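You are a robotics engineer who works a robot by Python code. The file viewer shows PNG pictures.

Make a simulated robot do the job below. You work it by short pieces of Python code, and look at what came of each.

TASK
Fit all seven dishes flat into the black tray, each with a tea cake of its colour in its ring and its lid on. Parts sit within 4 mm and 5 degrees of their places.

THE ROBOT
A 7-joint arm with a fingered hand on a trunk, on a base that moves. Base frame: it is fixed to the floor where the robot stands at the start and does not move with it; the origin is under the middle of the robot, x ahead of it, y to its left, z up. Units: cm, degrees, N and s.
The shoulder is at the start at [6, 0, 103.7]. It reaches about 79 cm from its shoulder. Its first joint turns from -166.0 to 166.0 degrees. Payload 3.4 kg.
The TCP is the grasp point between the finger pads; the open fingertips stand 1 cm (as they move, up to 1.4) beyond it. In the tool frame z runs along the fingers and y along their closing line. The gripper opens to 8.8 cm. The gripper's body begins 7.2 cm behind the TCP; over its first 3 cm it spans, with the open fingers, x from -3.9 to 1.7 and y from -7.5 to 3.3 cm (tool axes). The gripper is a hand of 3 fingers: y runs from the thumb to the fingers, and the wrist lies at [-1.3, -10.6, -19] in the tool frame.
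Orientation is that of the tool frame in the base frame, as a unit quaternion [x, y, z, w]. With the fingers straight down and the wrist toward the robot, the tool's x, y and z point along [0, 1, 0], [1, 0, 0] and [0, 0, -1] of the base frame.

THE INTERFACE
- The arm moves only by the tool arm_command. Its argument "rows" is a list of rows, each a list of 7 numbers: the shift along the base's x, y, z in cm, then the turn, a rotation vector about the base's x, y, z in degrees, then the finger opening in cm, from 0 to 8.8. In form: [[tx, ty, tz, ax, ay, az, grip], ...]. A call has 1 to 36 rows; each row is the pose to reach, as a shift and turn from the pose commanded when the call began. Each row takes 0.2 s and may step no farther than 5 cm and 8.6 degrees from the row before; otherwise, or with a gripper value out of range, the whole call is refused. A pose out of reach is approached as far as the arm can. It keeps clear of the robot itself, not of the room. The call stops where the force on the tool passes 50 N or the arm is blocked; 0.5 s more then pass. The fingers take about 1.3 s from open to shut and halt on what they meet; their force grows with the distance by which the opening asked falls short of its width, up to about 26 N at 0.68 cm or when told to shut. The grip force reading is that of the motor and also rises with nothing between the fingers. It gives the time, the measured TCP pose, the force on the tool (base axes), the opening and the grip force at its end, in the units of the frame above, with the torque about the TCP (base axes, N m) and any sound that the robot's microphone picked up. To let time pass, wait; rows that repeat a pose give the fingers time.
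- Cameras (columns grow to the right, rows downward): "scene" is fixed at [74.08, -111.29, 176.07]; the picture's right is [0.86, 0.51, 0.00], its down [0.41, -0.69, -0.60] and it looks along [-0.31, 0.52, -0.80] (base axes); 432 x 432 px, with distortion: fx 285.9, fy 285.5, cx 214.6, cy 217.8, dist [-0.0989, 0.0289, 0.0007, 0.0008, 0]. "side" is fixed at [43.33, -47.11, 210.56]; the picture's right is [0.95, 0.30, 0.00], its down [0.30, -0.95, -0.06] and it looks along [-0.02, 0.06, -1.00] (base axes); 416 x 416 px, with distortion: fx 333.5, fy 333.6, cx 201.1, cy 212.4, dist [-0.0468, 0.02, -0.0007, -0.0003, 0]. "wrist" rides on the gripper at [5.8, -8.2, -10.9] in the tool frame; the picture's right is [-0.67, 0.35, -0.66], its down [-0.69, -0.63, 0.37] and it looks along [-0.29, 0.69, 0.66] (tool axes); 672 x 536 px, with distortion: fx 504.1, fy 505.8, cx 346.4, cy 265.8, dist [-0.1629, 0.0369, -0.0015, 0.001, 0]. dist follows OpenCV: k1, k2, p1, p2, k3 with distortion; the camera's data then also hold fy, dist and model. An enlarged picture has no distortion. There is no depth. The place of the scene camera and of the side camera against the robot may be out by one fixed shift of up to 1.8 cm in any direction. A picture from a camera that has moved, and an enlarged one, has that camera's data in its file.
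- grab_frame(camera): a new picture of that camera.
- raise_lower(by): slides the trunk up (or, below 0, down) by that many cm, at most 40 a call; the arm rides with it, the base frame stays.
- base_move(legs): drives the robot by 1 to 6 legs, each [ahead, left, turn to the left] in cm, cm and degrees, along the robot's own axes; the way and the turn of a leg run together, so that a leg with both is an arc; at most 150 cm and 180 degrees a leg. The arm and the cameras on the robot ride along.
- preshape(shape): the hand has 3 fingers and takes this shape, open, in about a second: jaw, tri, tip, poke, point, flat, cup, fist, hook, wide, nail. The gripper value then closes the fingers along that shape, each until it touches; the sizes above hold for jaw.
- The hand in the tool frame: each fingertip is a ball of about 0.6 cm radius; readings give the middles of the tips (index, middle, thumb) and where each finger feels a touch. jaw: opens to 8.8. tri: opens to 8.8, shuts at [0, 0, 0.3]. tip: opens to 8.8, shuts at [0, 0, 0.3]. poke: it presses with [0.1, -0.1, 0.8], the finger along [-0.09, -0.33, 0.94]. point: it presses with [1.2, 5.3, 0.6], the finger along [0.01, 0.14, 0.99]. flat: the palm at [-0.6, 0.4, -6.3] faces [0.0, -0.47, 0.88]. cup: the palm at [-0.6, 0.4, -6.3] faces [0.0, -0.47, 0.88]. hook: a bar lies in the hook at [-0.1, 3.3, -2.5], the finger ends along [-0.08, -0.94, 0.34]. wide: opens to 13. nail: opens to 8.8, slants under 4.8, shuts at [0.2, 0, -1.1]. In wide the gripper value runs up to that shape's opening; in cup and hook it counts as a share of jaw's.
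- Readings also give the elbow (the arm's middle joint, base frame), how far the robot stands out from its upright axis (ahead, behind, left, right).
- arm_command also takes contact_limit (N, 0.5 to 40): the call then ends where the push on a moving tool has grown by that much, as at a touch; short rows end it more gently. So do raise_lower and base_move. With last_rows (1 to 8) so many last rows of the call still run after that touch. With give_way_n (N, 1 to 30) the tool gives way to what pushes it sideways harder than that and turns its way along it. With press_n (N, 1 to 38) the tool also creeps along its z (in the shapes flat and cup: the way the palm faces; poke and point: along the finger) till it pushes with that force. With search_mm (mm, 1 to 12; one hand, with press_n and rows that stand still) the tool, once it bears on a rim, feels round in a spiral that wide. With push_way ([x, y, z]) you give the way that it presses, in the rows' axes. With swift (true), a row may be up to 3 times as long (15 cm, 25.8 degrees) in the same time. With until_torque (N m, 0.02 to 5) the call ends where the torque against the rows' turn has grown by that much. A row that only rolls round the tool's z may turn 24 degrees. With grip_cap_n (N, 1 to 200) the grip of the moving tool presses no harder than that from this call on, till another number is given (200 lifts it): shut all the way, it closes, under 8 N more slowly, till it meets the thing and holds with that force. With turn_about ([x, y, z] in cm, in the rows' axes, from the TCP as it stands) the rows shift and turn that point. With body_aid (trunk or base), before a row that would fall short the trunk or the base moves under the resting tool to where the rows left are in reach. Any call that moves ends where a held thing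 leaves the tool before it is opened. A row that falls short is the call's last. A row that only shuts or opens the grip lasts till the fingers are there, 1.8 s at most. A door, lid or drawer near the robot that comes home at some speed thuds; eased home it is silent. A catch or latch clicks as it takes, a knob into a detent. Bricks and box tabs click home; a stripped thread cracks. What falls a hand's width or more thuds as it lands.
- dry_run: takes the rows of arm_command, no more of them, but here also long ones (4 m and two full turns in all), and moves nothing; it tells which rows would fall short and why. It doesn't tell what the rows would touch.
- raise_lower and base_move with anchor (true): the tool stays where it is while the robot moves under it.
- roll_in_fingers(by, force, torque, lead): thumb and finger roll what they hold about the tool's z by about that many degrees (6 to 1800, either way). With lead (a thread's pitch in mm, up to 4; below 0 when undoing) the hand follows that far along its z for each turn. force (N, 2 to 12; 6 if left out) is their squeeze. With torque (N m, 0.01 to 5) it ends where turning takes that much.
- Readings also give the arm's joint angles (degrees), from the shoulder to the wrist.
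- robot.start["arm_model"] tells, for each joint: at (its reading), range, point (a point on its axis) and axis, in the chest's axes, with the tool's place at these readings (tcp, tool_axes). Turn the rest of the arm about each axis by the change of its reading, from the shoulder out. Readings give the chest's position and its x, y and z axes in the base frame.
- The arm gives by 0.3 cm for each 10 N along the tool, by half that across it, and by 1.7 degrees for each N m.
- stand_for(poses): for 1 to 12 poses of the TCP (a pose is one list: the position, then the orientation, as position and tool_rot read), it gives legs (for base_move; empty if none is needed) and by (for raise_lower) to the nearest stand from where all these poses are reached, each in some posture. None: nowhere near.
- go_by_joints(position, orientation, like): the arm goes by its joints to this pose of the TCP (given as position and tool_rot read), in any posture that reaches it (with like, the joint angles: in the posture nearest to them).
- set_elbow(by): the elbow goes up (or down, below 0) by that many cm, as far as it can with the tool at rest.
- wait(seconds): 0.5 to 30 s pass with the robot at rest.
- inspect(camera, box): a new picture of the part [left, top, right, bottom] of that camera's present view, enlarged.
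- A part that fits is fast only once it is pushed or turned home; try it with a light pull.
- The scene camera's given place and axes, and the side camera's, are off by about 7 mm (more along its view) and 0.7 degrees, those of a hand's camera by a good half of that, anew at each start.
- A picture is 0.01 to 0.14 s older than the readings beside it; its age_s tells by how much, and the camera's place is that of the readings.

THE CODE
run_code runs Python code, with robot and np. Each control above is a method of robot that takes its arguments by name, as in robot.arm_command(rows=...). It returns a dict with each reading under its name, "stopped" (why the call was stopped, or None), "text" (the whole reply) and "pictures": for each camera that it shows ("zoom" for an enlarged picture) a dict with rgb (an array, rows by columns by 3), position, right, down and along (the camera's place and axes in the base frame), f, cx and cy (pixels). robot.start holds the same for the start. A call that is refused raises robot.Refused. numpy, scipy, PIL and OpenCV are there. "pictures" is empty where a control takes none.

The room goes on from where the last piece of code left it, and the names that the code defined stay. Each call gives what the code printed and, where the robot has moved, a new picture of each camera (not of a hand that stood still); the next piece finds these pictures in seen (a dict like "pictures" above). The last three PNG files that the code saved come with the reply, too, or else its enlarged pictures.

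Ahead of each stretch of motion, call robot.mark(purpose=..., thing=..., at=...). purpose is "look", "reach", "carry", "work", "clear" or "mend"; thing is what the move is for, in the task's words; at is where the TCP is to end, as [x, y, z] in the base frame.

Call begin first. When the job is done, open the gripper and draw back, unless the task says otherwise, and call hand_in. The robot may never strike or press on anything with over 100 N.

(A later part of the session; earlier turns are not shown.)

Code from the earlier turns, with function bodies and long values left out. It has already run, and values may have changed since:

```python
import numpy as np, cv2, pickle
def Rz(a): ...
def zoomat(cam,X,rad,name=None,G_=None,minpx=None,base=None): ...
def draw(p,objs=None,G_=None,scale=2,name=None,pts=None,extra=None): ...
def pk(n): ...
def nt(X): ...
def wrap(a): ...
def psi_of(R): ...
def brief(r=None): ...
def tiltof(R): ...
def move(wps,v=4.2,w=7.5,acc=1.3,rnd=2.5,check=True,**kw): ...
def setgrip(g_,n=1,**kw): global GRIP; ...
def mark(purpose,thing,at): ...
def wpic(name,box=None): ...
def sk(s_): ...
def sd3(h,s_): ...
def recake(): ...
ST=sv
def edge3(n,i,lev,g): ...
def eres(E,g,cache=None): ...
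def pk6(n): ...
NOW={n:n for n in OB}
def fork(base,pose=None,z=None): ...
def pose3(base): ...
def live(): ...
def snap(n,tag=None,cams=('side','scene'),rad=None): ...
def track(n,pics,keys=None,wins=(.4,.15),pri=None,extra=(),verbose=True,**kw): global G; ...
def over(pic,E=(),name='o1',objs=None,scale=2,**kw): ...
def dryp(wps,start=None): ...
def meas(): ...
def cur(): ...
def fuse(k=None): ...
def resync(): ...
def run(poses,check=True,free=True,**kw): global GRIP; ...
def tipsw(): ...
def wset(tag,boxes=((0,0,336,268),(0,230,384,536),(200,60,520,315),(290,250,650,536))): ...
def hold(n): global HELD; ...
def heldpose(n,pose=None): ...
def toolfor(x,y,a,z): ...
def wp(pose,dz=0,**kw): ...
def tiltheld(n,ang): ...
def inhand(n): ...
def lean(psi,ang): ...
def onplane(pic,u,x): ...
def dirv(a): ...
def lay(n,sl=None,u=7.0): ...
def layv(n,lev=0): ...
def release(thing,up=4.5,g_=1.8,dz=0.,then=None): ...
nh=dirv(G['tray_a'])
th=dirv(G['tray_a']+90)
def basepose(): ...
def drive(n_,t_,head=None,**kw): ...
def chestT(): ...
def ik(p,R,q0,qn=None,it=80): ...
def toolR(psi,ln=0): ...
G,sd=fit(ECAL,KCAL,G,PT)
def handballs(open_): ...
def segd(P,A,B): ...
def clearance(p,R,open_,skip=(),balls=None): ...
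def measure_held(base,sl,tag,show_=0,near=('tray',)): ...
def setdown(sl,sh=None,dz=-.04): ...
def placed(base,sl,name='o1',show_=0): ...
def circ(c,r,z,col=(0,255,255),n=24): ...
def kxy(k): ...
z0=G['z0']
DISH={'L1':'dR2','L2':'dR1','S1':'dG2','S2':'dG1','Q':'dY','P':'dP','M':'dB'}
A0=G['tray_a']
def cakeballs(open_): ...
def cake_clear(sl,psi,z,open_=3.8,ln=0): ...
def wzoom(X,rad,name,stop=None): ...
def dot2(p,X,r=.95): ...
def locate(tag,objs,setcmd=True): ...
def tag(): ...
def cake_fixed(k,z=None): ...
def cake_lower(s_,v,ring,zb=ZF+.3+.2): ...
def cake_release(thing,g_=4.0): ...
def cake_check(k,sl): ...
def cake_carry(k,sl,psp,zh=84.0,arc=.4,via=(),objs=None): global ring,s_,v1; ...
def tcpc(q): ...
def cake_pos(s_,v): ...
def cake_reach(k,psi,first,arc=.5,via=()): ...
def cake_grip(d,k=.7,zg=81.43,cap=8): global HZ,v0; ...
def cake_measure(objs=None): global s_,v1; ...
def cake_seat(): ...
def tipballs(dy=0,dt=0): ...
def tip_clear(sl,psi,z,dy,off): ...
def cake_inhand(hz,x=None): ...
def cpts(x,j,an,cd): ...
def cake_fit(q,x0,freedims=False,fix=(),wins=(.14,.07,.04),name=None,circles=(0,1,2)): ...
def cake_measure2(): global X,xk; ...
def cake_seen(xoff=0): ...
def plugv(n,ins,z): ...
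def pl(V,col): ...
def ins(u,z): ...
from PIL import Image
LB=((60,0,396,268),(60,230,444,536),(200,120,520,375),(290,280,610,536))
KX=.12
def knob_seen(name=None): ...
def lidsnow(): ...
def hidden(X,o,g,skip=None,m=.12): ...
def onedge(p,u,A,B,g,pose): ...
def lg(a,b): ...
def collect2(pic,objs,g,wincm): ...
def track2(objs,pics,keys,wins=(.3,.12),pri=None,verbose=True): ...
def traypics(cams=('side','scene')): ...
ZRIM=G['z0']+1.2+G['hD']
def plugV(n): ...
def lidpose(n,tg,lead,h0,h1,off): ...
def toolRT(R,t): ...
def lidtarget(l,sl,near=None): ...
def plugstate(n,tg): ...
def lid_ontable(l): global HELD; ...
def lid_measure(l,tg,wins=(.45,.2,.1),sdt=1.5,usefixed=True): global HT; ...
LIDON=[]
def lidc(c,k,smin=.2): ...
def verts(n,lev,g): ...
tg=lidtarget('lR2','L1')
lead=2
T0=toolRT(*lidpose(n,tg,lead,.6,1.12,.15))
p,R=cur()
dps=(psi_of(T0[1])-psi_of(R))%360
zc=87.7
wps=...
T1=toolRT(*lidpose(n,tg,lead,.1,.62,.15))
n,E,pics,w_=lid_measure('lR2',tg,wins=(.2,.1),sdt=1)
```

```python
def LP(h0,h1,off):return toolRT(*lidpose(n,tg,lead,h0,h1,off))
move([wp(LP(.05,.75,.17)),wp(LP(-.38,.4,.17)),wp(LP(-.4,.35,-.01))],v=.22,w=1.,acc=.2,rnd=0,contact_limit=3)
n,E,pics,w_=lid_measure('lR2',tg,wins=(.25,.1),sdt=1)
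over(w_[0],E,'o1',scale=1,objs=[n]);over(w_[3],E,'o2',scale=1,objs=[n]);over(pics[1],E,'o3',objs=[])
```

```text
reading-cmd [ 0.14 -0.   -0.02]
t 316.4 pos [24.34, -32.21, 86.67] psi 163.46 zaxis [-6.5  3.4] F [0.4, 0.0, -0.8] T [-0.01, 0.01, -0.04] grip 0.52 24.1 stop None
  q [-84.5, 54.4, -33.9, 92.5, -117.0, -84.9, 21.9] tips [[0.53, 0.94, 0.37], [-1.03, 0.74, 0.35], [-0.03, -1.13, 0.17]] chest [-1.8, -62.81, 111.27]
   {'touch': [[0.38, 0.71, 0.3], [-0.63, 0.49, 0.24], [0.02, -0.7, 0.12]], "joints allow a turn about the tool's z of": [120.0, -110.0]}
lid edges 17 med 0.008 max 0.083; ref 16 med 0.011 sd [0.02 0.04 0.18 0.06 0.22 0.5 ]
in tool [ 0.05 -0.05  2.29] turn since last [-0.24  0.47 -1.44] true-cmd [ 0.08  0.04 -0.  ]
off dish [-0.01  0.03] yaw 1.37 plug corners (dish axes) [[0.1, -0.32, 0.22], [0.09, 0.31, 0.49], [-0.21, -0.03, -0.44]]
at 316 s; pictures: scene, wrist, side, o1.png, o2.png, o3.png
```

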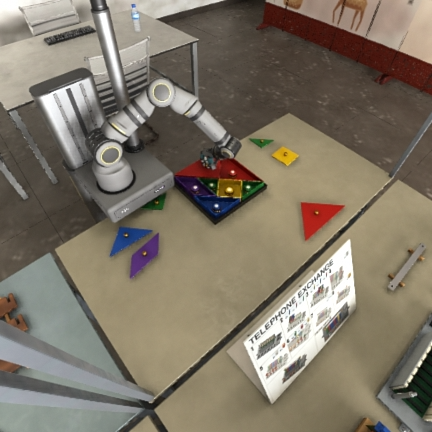

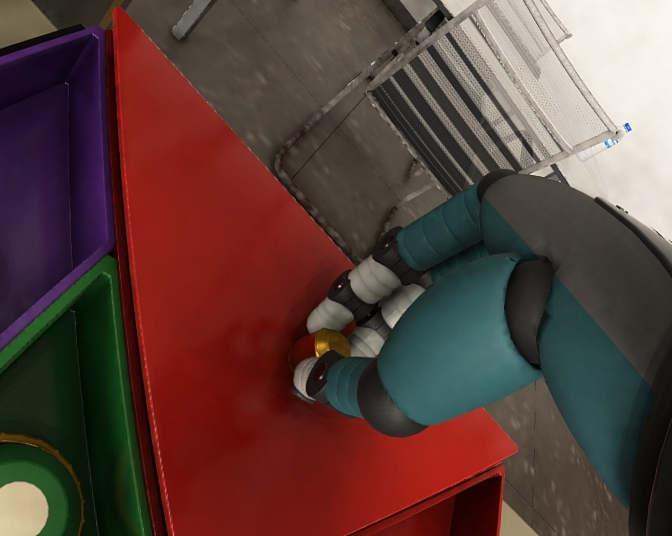

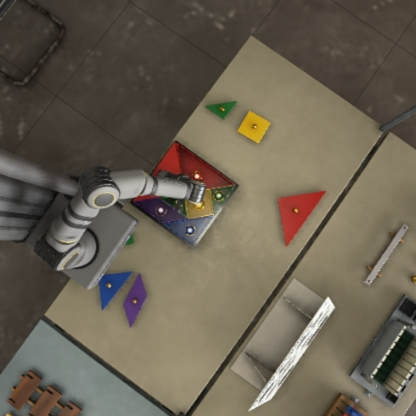

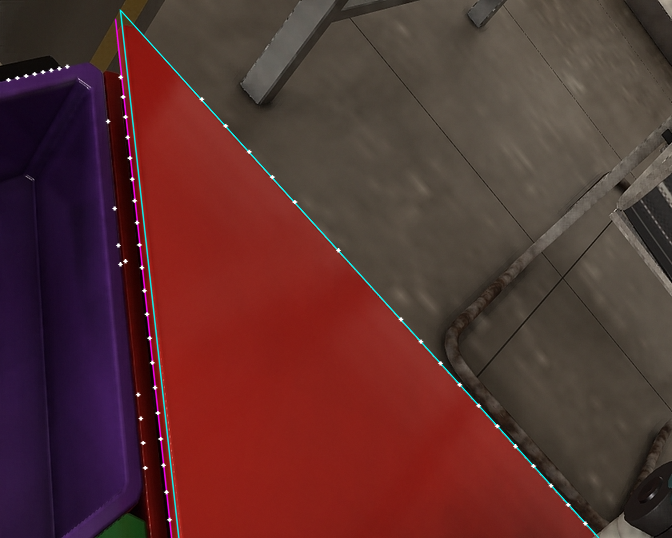

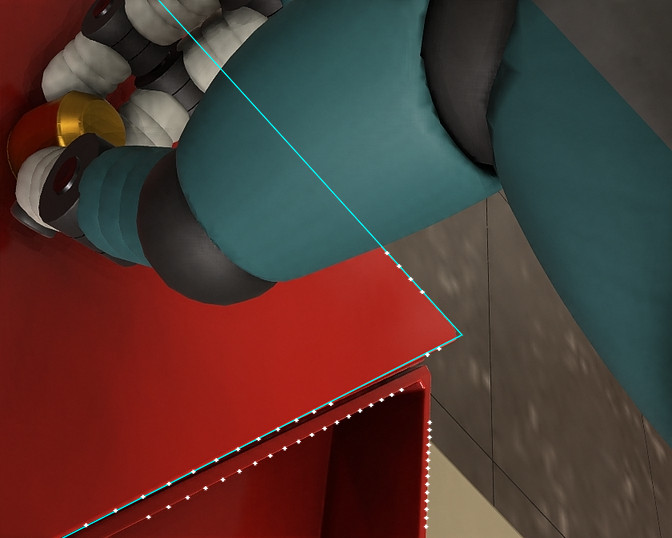

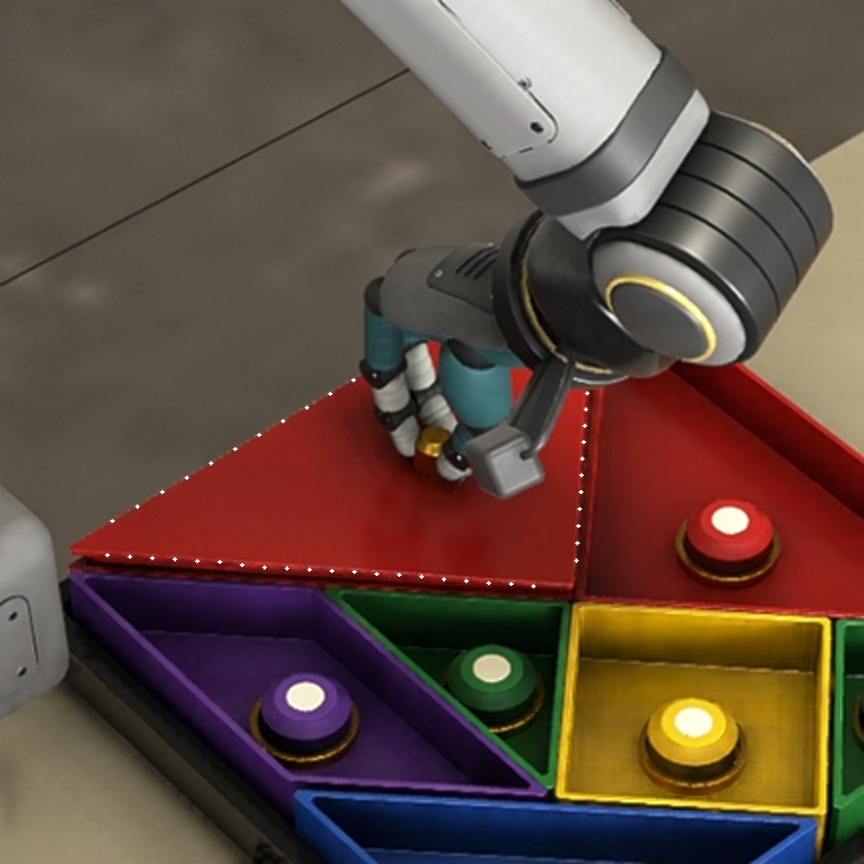

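```python
def LP(h0,h1,off,dy=0):return toolRT(*lidpose(n,tg+[0,0,dy],lead,h0,h1,off))
move([wp(LP(-.42,.3,.02,-.5)),wp(LP(-.45,-.05,0,-.9)),wp(LP(-.55,-.5,0,-1.2)),wp(LP(-.63,-.63,0,-1.3))],v=.2,w=.9,acc=.2,rnd=0,contact_limit=3)
print(ST['text'][-400:])
n,E,pics,w_=lid_measure('lR2',tg,wins=(.3,.1),sdt=1)
over(w_[0],E,'o1',scale=1,objs=[n]);over(w_[3],E,'o2',scale=1,objs=[n]);over(pics[1],[],'o3',objs=[])
```

```text
reading-cmd [-0.   -0.08 -0.02]
t 318.4 pos [24.08, -32.3, 86.01] psi 161.01 zaxis [-2.6  3.3] F [-0.4, 0.9, -1.5] T [0.01, 0.02, -0.01] grip 0.56 23.9 stop None
  q [-86.9, 52.3, -34.7, 96.8, -115.7, -79.4, 22.1] tips [[0.53, 0.94, 0.37], [-0.9, 0.66, 0.32], [-0.03, -1.13, 0.17]] chest [-1.81, -62.81, 111.27]
   {'touch': [[0.41, 0.62, 0.25], [-0.57, 0.45, 0.46], [0.0, -0.84, 0.13]], "joints allow a turn about the tool's z of": [110.0, -110.0]}
angles: [-86.9, 52.3, -34.7, 96.8, -115.7, -79.4, 22.1]
elbow: [13.38, -44.13, 125.04]
joints allow a turn about the tool's z of: [110.0, -110.0]
trunk travel left (down, up): [-58.5, 0.5]
robot x, y, heading: [-1.77, -62.92, -16.6]
stands out: [33.3, 25.7, 41.9, 25.5]
chest position: [-1.81, -62.81, 111.27]
chest axes: [[0.9575, -0.2884, 0.0006], [0.2884, 0.9575, -0.0014], [-0.0002, 0.0015, 1.0]]
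lid edges 17 med 0.022 max 0.121; ref 8 med 0.014 sd [0.02 0.04 0.19 0.05 0.22 0.45]
in tool [-0.   -0.14  2.03] turn since last [-0.73  0.04 -1.27] true-cmd [-0.04 -0.08 -0.11]
off dish [ 0.04 -0.11] yaw 0.04 plug corners (dish axes) [[0.12, 0.03, -0.42], [0.12, 0.05, -0.45], [0.11, 0.04, -0.56]]
at 318 s; pictures: scene, wrist, side, o1.png, o2.png, o3.png
```

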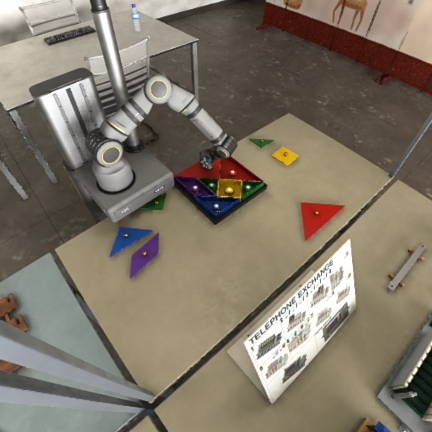

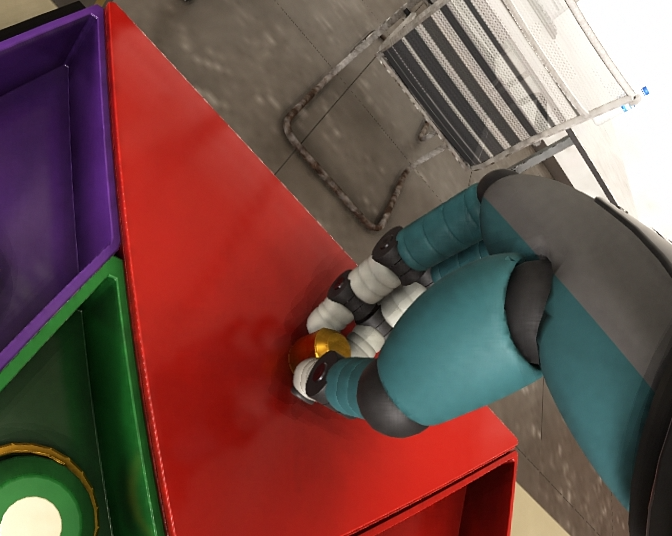

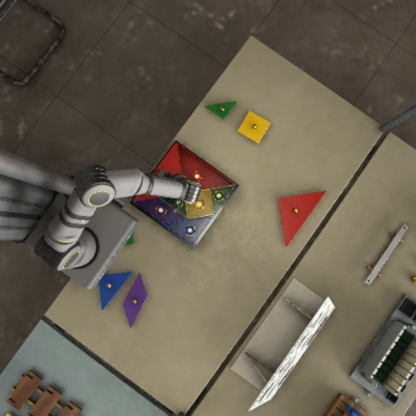

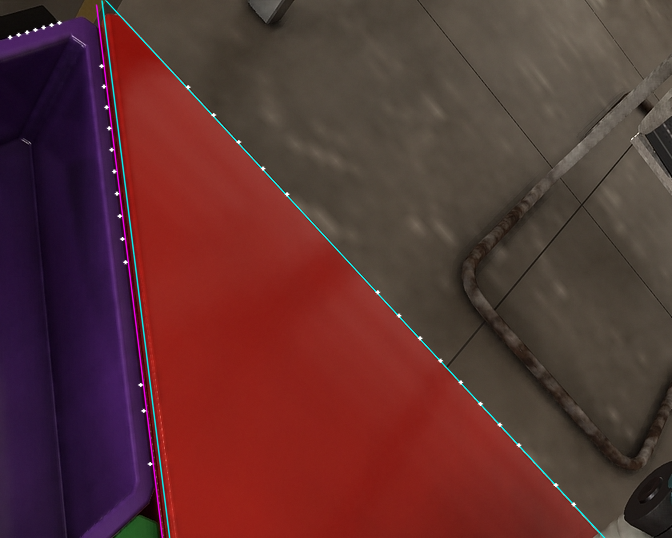

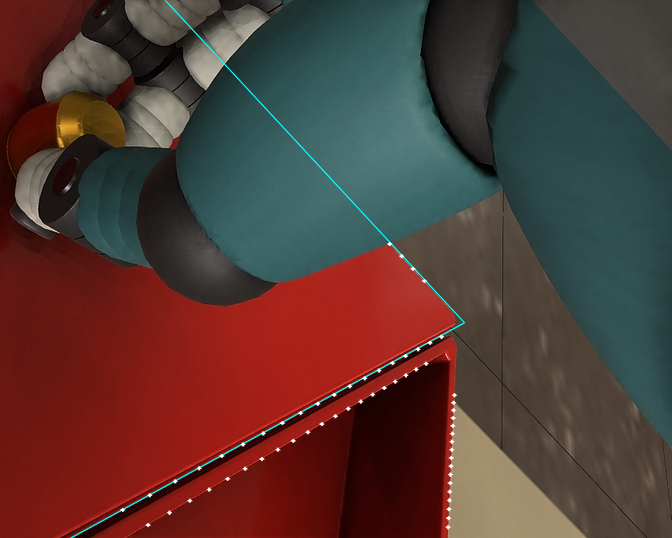

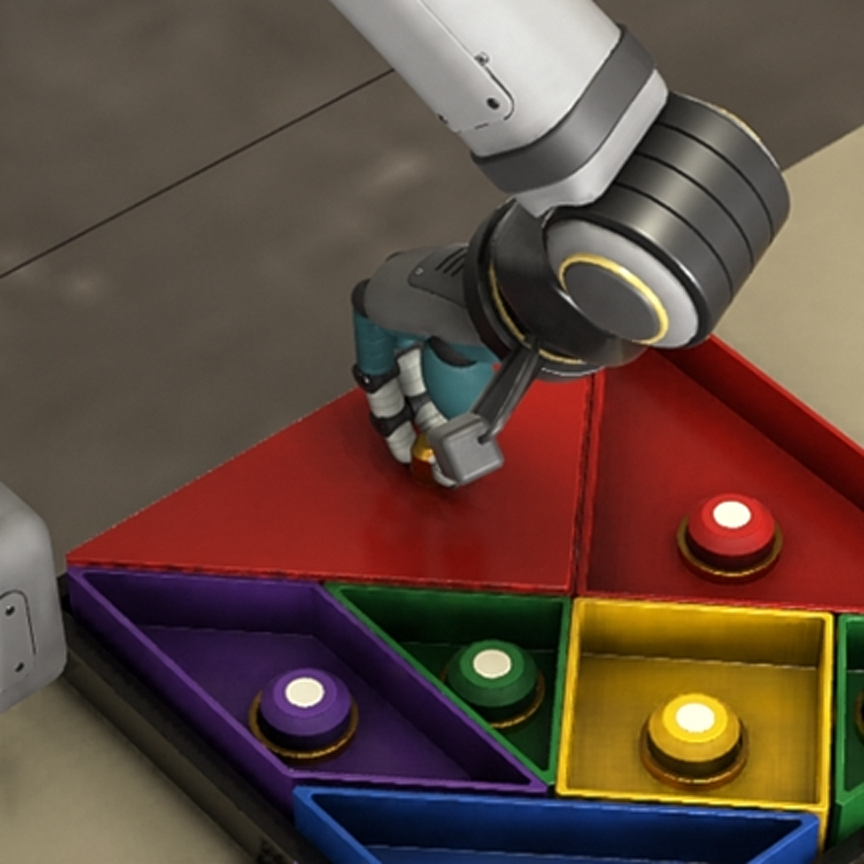

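```python
p,R=cur();mark('work','red lid',p+[0,0,-.2])
r=run([(p+[0,0,-.07*i],R,0) for i in range(1,7)],check=False,free=False,contact_limit=5);brief();print(r['text'][:500])
print(meas()[0]-p)
q=wpic('tmp2',(60,100,228,234));Image.fromarray((255*(q['rgb']/255.)**.7).astype(np.uint8)).save('o1.png')
q=zoomat('scene',np.r_[tg[:2]-6*th+nh,84.3],7,'_s');draw(q,[],name='o2',scale=2)
```

```text
resync; off by [ 0.07 -0.12  0.41]
t 320.0 pos [24.15, -32.35, 86.02] psi 161.01 zaxis [-2.6  3.3] F [-0.3, 1.5, -0.6] T [0.01, 0.02, 0.02] grip 0.62 23.9 stop stopped in row 5: the force on the tool changed by as much as was asked; the commanded pose now lies on the row's line, as far along as the tool got
  q [-86.8, 52.5, -34.6, 96.5, -115.7, -79.4, 22.1] tips [[0.54, 0.93, 0.34], [-0.9, 0.66, 0.32], [-0.03, -1.13, 0.17]] chest [-1.81, -62.81, 111.26]
   {'touch': [[0.39, 0.68, 0.31], [-0.69, 0.5, 0.42], [0.03, -0.73, 0.24]], "joints allow a turn about the tool's z of": [110.0, -110.0], 'stopped in row 5': "the force on the tool changed by as much as was asked; the commanded pose now lies on the row's line, as far along as the tool got"}
t: 320.0
position: [24.15, -32.35, 86.02]
tool_rot: [-0.58, 0.814, 0.037, -0.002]
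force: [-0.3, 1.5, -0.6]
ft_torque: [0.01, 0.02, 0.02]
grip_width: 0.62
grasp_force: 23.9
shape: jaw
fingertips: [[0.54, 0.93, 0.34], [-0.9, 0.66, 0.32], [-0.03, -1.13, 0.17]]
touch: [[0.39, 0.68, 0.31], [-0.69, 0.5, 0.42], [0.03, -0.73, 0.24]]
joint angles: [-86.8, 52.5, -34.6, 96.5, -115.7, -79.4, 22.1]
elbow: [13.66, -44.26, 124.97]
joints allow a turn about the tool's z of: [110.0, -110.0]
trunk travel left (do
[ 0.07 -0.12 -0.01]
at 320 s; pictures: scene, wrist, side, o1.png, o2.png
```

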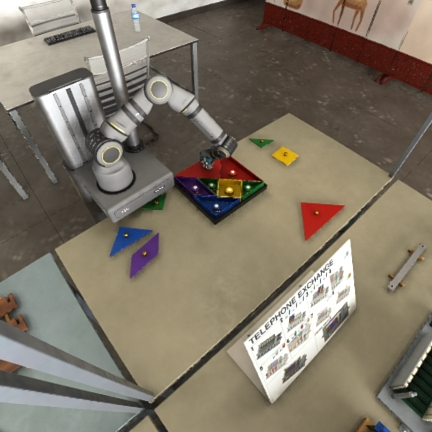

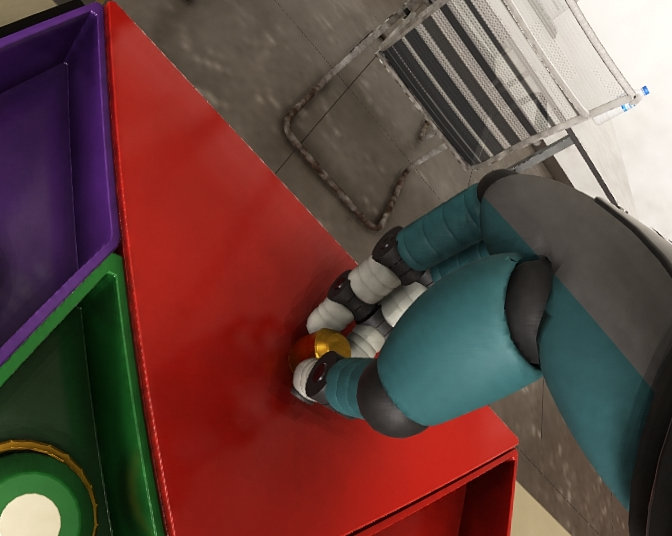

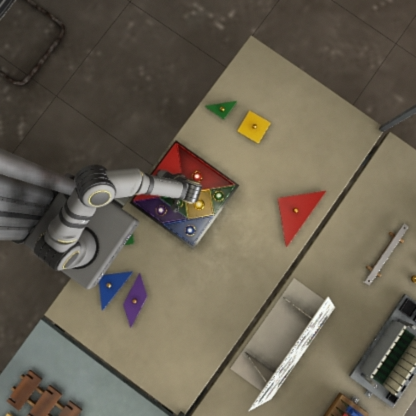

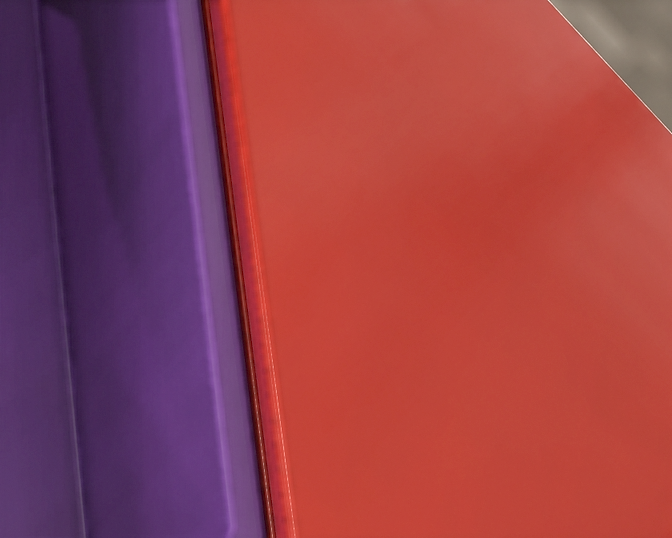

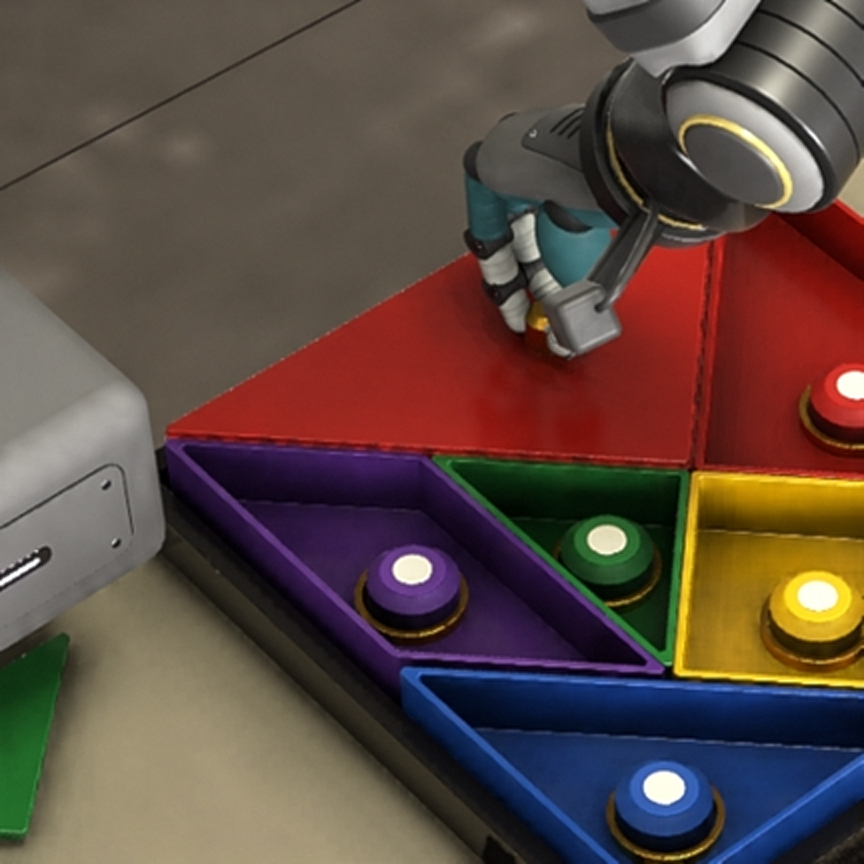

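```python
n=fork('lR2',np.r_[tg],z=ZRIM+.3-G['hL']-G['z0']);LIDON.append('lR2')
c=pose3('lP');p,R=cur();tP=lidtarget('lP','P',near=c[2]-99);print(nt(c[:2]),tP,tP[2]-c[2])
def NT(a,b):return nh*a+th*b
for pr in (80,90,100):
    dp=pr+A0-psi_of(R);d2=tP[2]-c[2]
    print(pr,dp,dryp([dict(p=p+[0,0,2.6]),dict(p=np.r_[NT(46,-36),88.6],dpsi=dp*.4,tilt=[0,0,0]),dict(p=np.r_[c[:2],86.5],dpsi=dp*.6),dict(p=np.r_[c[:2],82]),dict(p=np.r_[c[:2],87.7]),dict(p=np.r_[NT(50,-45),87.9],dpsi=d2*.4),dict(p=np.r_[NT(44,-34),87.9],dpsi=d2*.5),dict(p=np.r_[tP[:2],87.9],dpsi=d2*.1),dict(p=np.r_[tP[:2],85.8])])[:600])
print(plugV(NOW['lP']))
for ld in range(4):print(ld,nt((Rz(tP[2])[:2,:2]@plugV(NOW['lP'])[ld])))
```

```text
[ 49.64 -66.97] [  25.33  -43.45 -198.14] -98.87404280588281
80 -99.01480221764166 would fall short: row 20, 21, 22, 23, 24, 25, 26, 27, 28, 29, 30, 31, 32 (row 20: joint 4 at its end (1 is at the shoulder); short by 3.7 cm and 6.0 degrees; another posture of the arm reaches the last pose; with body_aid the robot looks for a place from which the rows are in reach)
90 -89.01480221764166 would fall short: row 20, 21, 22, 23, 24, 25, 26, 27, 28, 29, 30, 31 (row 20: joint 4 at its end (1 is at the shoulder); short by 4.2 cm and 7.0 degrees; another posture of the arm reaches the last pose; with body_aid the robot looks for a place from which the rows are in reach)
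100 -79.01480221764166 would fall short: row 21, 22, 23, 24, 25, 26, 27, 28, 29, 30, 31 (row 21: joint 4 at its end (1 is at the shoulder); short by 2.9 cm and 6.0 degrees; another posture of the arm reaches the last pose; with body_aid the robot looks for a place from which the rows are in reach)
[[-9.41 -3.05]
 [ 3.32 -3.05]
 [ 9.41  3.05]
 [-3.32  3.05]]
0 [9.42 3.02]
1 [-3.32  3.05]
2 [-9.42 -3.02]
3 [ 3.32 -3.05]
at 320 s; pictures: scene, wrist, side
```

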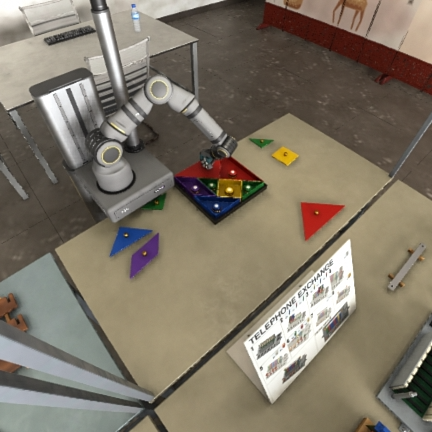

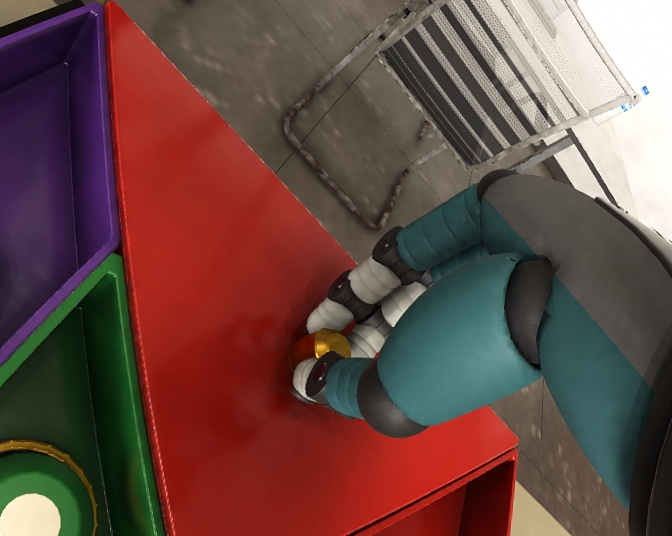

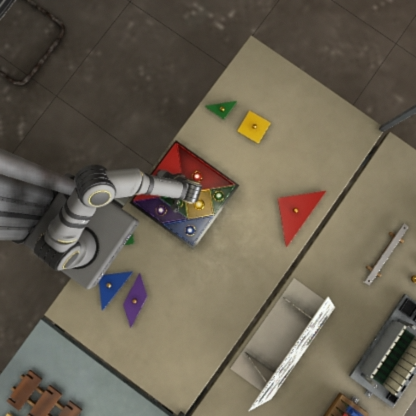

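```python
for pr in (80,95):
  dp=pr+A0-psi_of(R);pre=[dict(p=p+[0,0,2.6]),dict(p=np.r_[NT(46,-36),88.6],dpsi=dp*.4,tilt=[0,0,0]),dict(p=np.r_[c[:2],86.5],dpsi=dp*.6),dict(p=np.r_[c[:2],82]),dict(p=np.r_[c[:2],87.7])]
  d2=-98.9
  print('b',pr,dryp(pre+[dict(p=np.r_[NT(54,-36),87.9],dpsi=d2*.45),dict(p=np.r_[NT(45,-30),87.9],dpsi=d2*.5),dict(p=np.r_[tP[:2],87.9],dpsi=d2*.05),dict(p=np.r_[tP[:2],85.8])])[:300])
  d2=81.1
  print('a',pr,dryp(pre+[dict(p=np.r_[NT(46,-38),87.9],dpsi=d2*.8),dict(p=np.r_[tP[:2],87.9],dpsi=d2*.2),dict(p=np.r_[tP[:2],85.8])])[:300])
```

```text
b 80 would fall short: row 30, 31, 32, 33, 34, 35 (row 30: the arm would meet the robot's body; short by 0.2 cm and 47.0 degrees; another posture of the arm reaches the last pose; with body_aid the robot looks for a place from which the rows are in reach)
a 80 every row is in reach
b 95 would fall short: row 30, 31, 32, 33 (row 30: the arm would meet the robot's body; short by 3.7 cm and 344.0 degrees; another posture of the arm reaches the last pose; with body_aid the robot looks for a place from which the rows are in reach)
a 95 every row is in reach
at 320 s; pictures: scene, wrist, side
```

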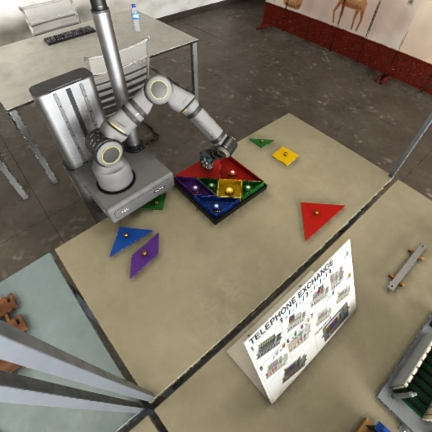

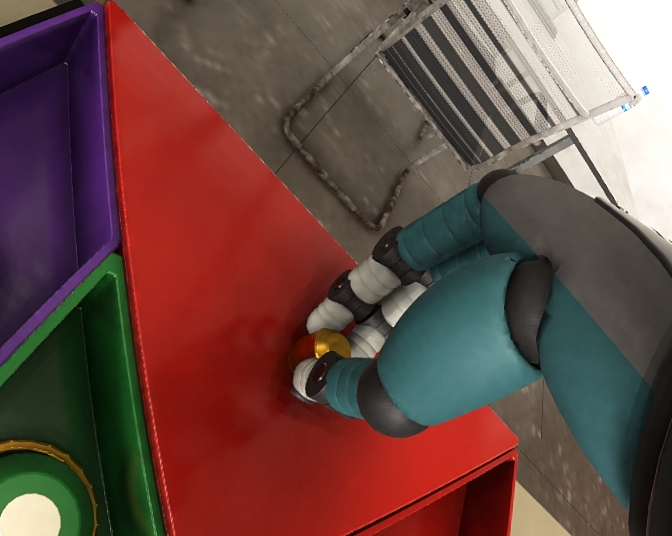

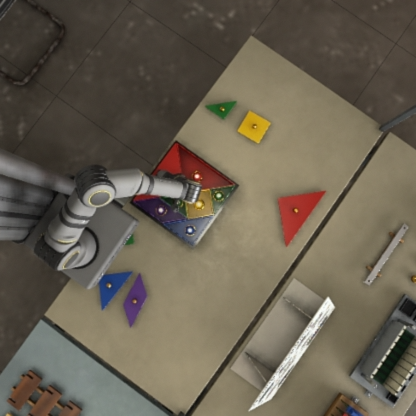

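```python
src='''
NAME={'R':'red','G':'green','B':'blue','Y':'yellow','P':'purple'}
def NT(a,b):return nh*a+th*b
def lid_release(l):
    p,R=cur();mark('clear',NAME[l[1]]+' lid',p+[0,0,2.7]);run([(p,R,3.0)],check=False,free=False);return [dict(p=np.r_[p[:2],88.9],v=2.2)]
def lid_hover(l):
    """the knob's place in the tool frame, from the lid's edges"""
    n=fork(l);s_,w_=wset(tag(),LB);pics=snap(n);old=pose3(l)
    E,sd=track2([n],pics+w_,pk(n)+sk(s_)[:3],wins=(.4,.2,.1),pri={**{k:(0,.1) for k in sk(s_)[:3]},**{k:(G[k],.2) for k in pk(n)[:2]}})
    pt=meas()[0]+sd3(G,s_);kn=pose3(l)[:2];v=meas()[1].inv().apply(np.r_[kn,pt[2]]-pt)
    print('lid moved',pose3(l)-old,'knob in tool',v[:2],'TCP z %.2f'%pt[2],'true-cmd',pt-cur()[0])
    q=wzoom(np.r_[kn,81.9],2.2,'tmpk',s_);draw(q,[],name='o1',scale=1,extra=circ(kn,.77,z0+2.22,(0,255,255)))
    return v,pt
def lid_reach(l,psi,first,via=(),dpsi=None,zt=86.6,arc=0):
    c=pose3(l)[:2]-toolR(psi).apply([KX,-.1,0])[:2];mark('reach',NAME[l[1]]+' lid',np.r_[c,82.15])
    w=dict(p=np.r_[c,zt],tilt=[0,0,0],grip=3.4,arc=arc)
    if dpsi is None:w['psi']=psi
    else:w['dpsi']=dpsi
    move(first+list(via)+[w,dict(p=np.r_[c,83.5],psi=psi,v=1.4)],v=4,acc=.9,rnd=2.0)
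    return lid_hover(l)
def lid_down(l,v,pt,k=.8):
    p,R=cur();d=k*R.apply([v[0]-KX,v[1]+.1,0]);d[2]=82.15-(pt[2]+p[2])/2
    move([dict(p=p+d*[1,1,.5]),dict(p=p+d,grip=2.6)],v=.6,acc=.4,rnd=0)
    return lid_hover(l)
def lid_check(l,sl,name='o3',pic=1):
    tg=lidtarget(l,sl,near=pose3(l)[2]);n=fork(l);pics=snap(n)
    E,sd=track2([n],pics,pk6(n),wins=(.2,.1),pri={**{k:(0,.4) for k in pk6(n)[4:]},n+'_z':(G[n+'_z'],.15)})
    print(l,'off slot',lay(n,sl),'plug corners',plugstate(n,tg).round(2).tolist());over(pics[pic],[],name,objs=[]);return E,pics
'''
open('lib19.py','w').write(src);exec(src)
first=lid_release('lR2')
v,pt=lid_reach('lP',90+A0,first,via=[dict(p=np.r_[NT(46,-36),88.6],dpsi=-35,tilt=[0,0,0])])
_=lid_check('lR2','L1')
```

```text
reading-cmd [ 0.01  0.   -0.03]
  reading-cmd [-0.02 -0.13 -0.02]
t 325.6 pos [26.64, -79.11, 83.48] psi 71.83 zaxis [0.  0.2] F [-1.2, 0.4, -0.5] T [0.04, 0.02, 0.03] grip 3.32 0.0 stop None
  q [-19.3, 58.1, -55.4, 123.3, -102.3, -83.3, 2.4] tips [[0.52, 2.36, 0.39], [-0.82, 2.29, 0.3], [-0.05, -2.27, 0.17]] chest [-1.72, -62.83, 111.24]
   {"joints allow a turn about the tool's z of": [60.0, -190.0]}
edges 16 med 0.005 p90 0.081 max 0.113
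lid moved [-0.03  0.01 -0.01] knob in tool [ 0.13 -0.05] TCP z 83.52 true-cmd [-0.03  0.03  0.03]
edges 6 med 0.025 p90 0.076 max 0.080
lR2 off slot [-0.07  0.13 -0.04] plug corners [[0.01, 0.01, -0.53], [0.01, -0.01, -0.57], [0.02, 0.0, -0.59]]
at 326 s; pictures: scene, wrist, side, o1.png, o3.png
```

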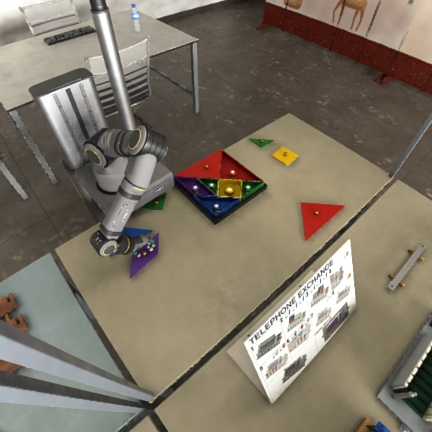

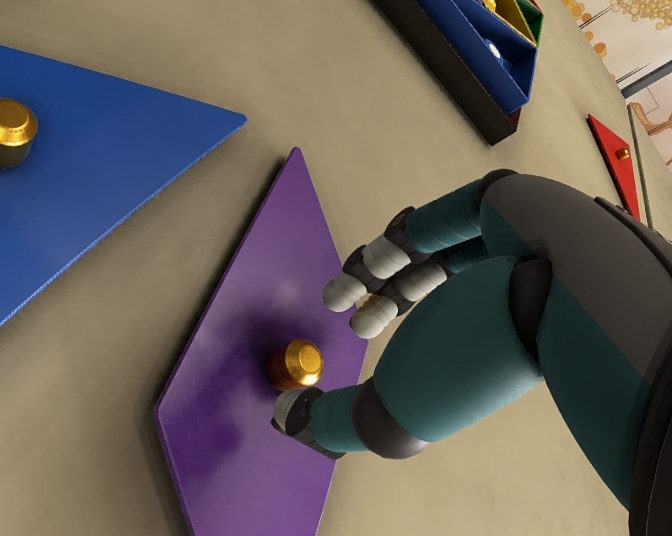

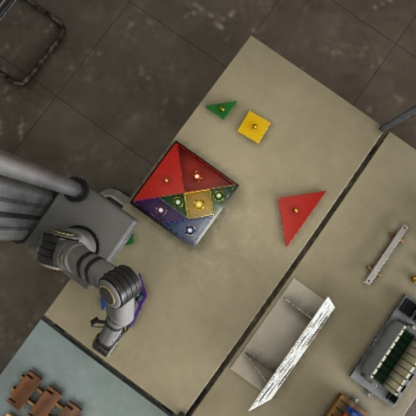

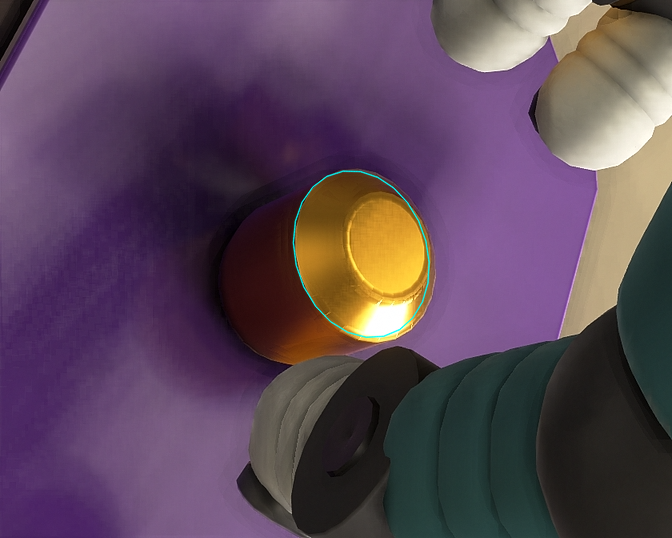

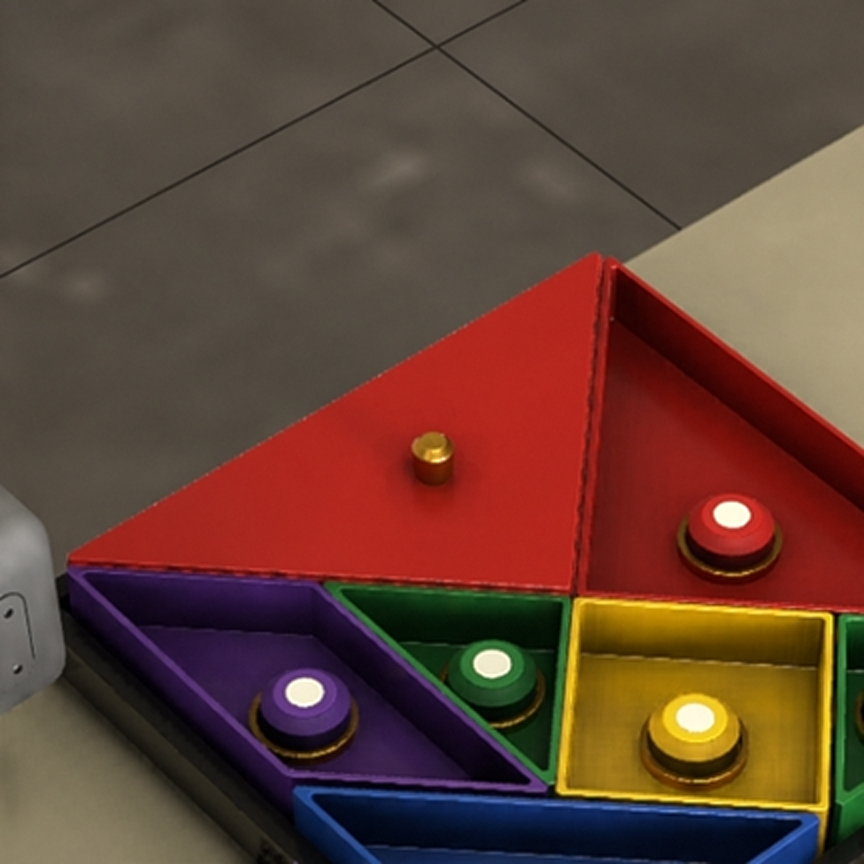

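```python
v,pt=lid_down('lP',v,pt)
if abs(v[0]-KX-.03)<.16 and abs(v[1])<.35:
    setgrip(0,2,grip_cap_n=15)
    n,E,pics,w_=lid_ontable('lP')
    pics_=traypics();old={s:pose3(b) for s,b in DISH.items()}
    def retrack():
        pics=traypics();bs=[b for s,b in DISH.items() if s not in DONE];old={b:pose3(b) for b in bs}
        ns=[fork(b) for b in bs];keys=sum([pk(n) for n in ns],[])
        E,sd=track2(ns,pics,keys,wins=(.25,.1),pri={k:(G[k],.15 if k[-1]!='a' else .8) for k in keys})
        for s,b in DISH.items():
            if b in bs:print(' ',s,lay(NOW[b],s),'moved',pose3(b)-old[b],'sd',np.array([sd[k] for k in pk(NOW[b])]))
    DONE=['L1'];retrack()
```

```text
reading-cmd [-0.09  0.11 -0.11]
t 326.9 pos [26.56, -78.9, 82.02] psi 71.94 zaxis [0.  0.2] F [-0.1, 0.7, 0.5] T [0.01, 0.0, 0.0] grip 2.51 0.0 stop None
  q [-18.0, 60.0, -53.2, 122.5, -100.6, -82.3, 1.2] tips [[0.47, 1.82, 0.34], [-0.87, 1.91, 0.38], [0.05, -1.78, 0.15]] chest [-1.72, -62.83, 111.24]
   {"joints allow a turn about the tool's z of": [60.0, -200.0]}
edges 15 med 0.005 p90 0.091 max 0.118
lid moved [ 0.07  0.24 -0.04] knob in tool [0.01 0.03] TCP z 82.07 true-cmd [-0.07  0.16 -0.03]
t 328.6 pos [26.54, -78.9, 82.02] psi 71.94 zaxis [0.  0.2] F [0.0, -0.6, 0.4] T [0.0, 0.03, 0.03] grip 0.75 12.0 stop None
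  q [-18.0, 60.0, -53.2, 122.6, -100.6, -82.3, 1.2] tips [[0.58, 1.04, 0.31], [-1.0, 0.72, 0.33], [0.01, -1.23, 0.25]] chest [-1.72, -62.84, 111.24]
   {'mean force': [-0.09, 0.17, 0.2], 'touch': [[0.34, 0.7, 0.39], [-0.56, 0.37, 0.3], [-0.02, -0.77, 0.23]], "joints allow a turn about the tool's z of": [60.0, -200.0]}
edges 15 med 0.007 p90 0.102 max 0.148
lid origin in tool [-0.06 -0.01  2.04] true-cmd [-0.12  0.17 -0.03] moved [ 0.01 -0.04  2.1 ]
edges 157 med 0.012 p90 0.030 max 0.054
  L2 [-0.01  0.11 -0.06] moved [ 0.01  0.   -0.02] sd [0.01 0.01 0.08]
  S1 [-0.07  0.13  0.14] moved [0.01 0.01 0.14] sd [0.01 0.02 0.25]
  S2 [-0.16  0.15 -0.11] moved [ 0.   -0.    0.03] sd [0.02 0.01 0.18]
  Q [-0.15  0.08 -0.17] moved [ 0.   -0.    0.03] sd [0.01 0.01 0.12]
  P [-0.08  0.25 -0.04] moved [ 0.01 -0.01  0.1 ] sd [0.02 0.01 0.1 ]
  M [0.02 0.05 0.48] moved [-0.   -0.    0.01] sd [0.02 0.01 0.11]
at 329 s; pictures: scene, wrist, side, o1.png
```

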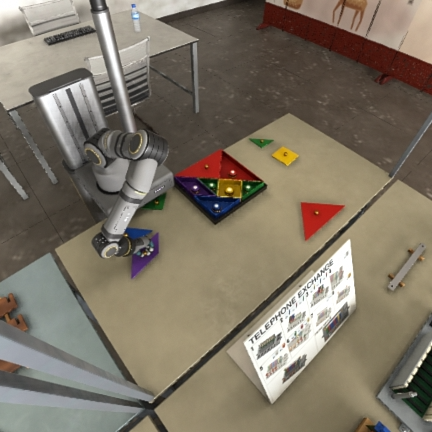

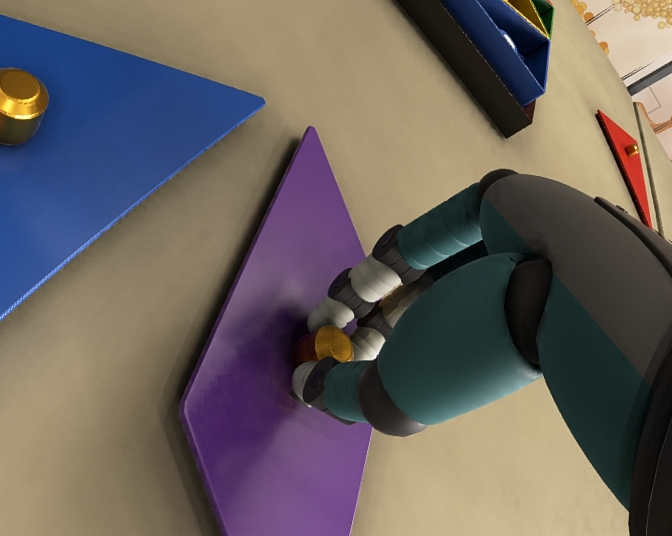

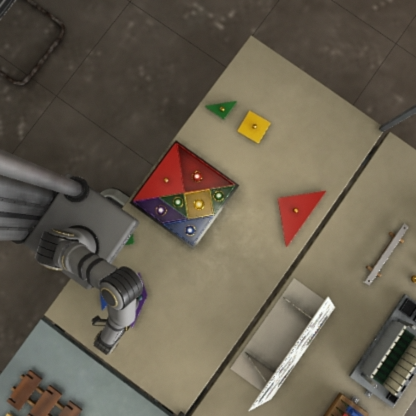

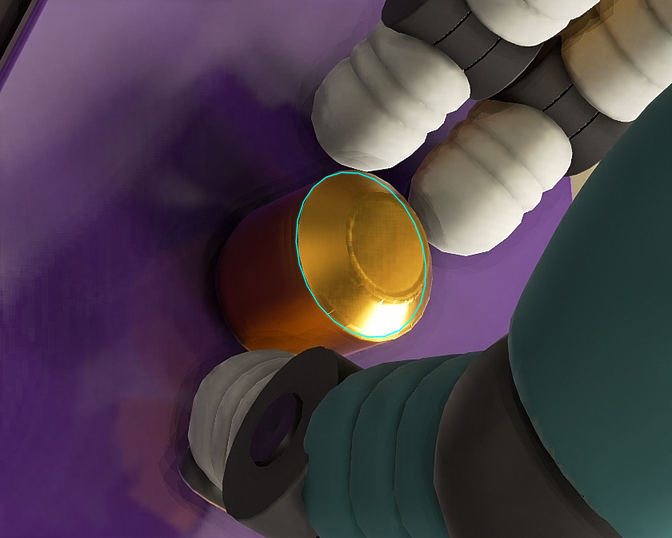

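```python
n=NOW['lP'];tg=lidtarget('lP','P',near=pose3('lP')[2]+80);lead=1;print(tg,nt(Rz(tg[2])[:2,:2]@plugV(n)[lead]))
T0=LP(.42,.88,.15);p,R=cur();dps=wrap(psi_of(T0[1])-psi_of(R));print(dps,T0[0],tiltof(T0[1]))
wps=[dict(p=np.r_[p[:2],87.6]),dict(p=np.r_[NT(45.5,-38),88.],dpsi=dps*.85),dict(p=np.r_[T0[0][:2],88.],psi=psi_of(T0[1]),tilt=tiltof(T0[1]),v=2),wp(T0,v=1.)]
mark('carry','purple lid',LP(-.6,-.6,0)[0])
move(wps,v=3.2,w=7,acc=.6,rnd=2.0)
n,E,pics,w_=lid_measure('lP',tg)
over(w_[0],E,'o1',scale=1,objs=[n]);over(w_[1],E,'o2',scale=1,objs=[n]);over(pics[1],E,'o3',objs=[n])
```

```text
[ 25.34 -43.46 -18.04] [ 3.32 -3.05]
79.37623751891454 [ 25.29 -43.59  87.28] [ 6.8   0.21 -0.18]
  reading-cmd [ 0.05  0.2  -0.07]
t 333.1 pos [25.34, -43.39, 87.21] psi 151.13 zaxis [-0.1  7. ] F [-0.1, -0.1, -0.2] T [-0.01, 0.04, -0.02] grip 0.48 15.0 stop None
  q [-80.8, 42.2, -42.1, 119.0, -115.5, -76.1, 6.1] tips [[0.34, 1.0, 0.36], [-0.93, 0.55, 0.3], [0.22, -1.11, 0.29]] chest [-1.71, -62.85, 111.3]
   {'touch': [[0.3, 0.81, 0.46], [-0.58, 0.36, 0.51], [0.07, -0.85, 0.28]], "joints allow a turn about the tool's z of": [70.0, -100.0]}
lid edges 18 med 0.006 max 0.077; ref 25 med 0.011 sd [0.03 0.03 0.17 0.04 0.63 0.24]
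in tool [0.11 0.01 2.13] turn since last [ 1.53 -0.58  4.72] true-cmd [ 0.09  0.23 -0.09]
off dish [-0.11  0.3 ] yaw -4.99 plug corners (dish axes) [[-0.34, 1.15, 0.48], [-0.39, 0.05, 0.26], [0.12, -0.54, 0.87], [0.17, 0.56, 1.09]]
at 333 s; pictures: scene, wrist, side, o1.png, o2.png, o3.png
```

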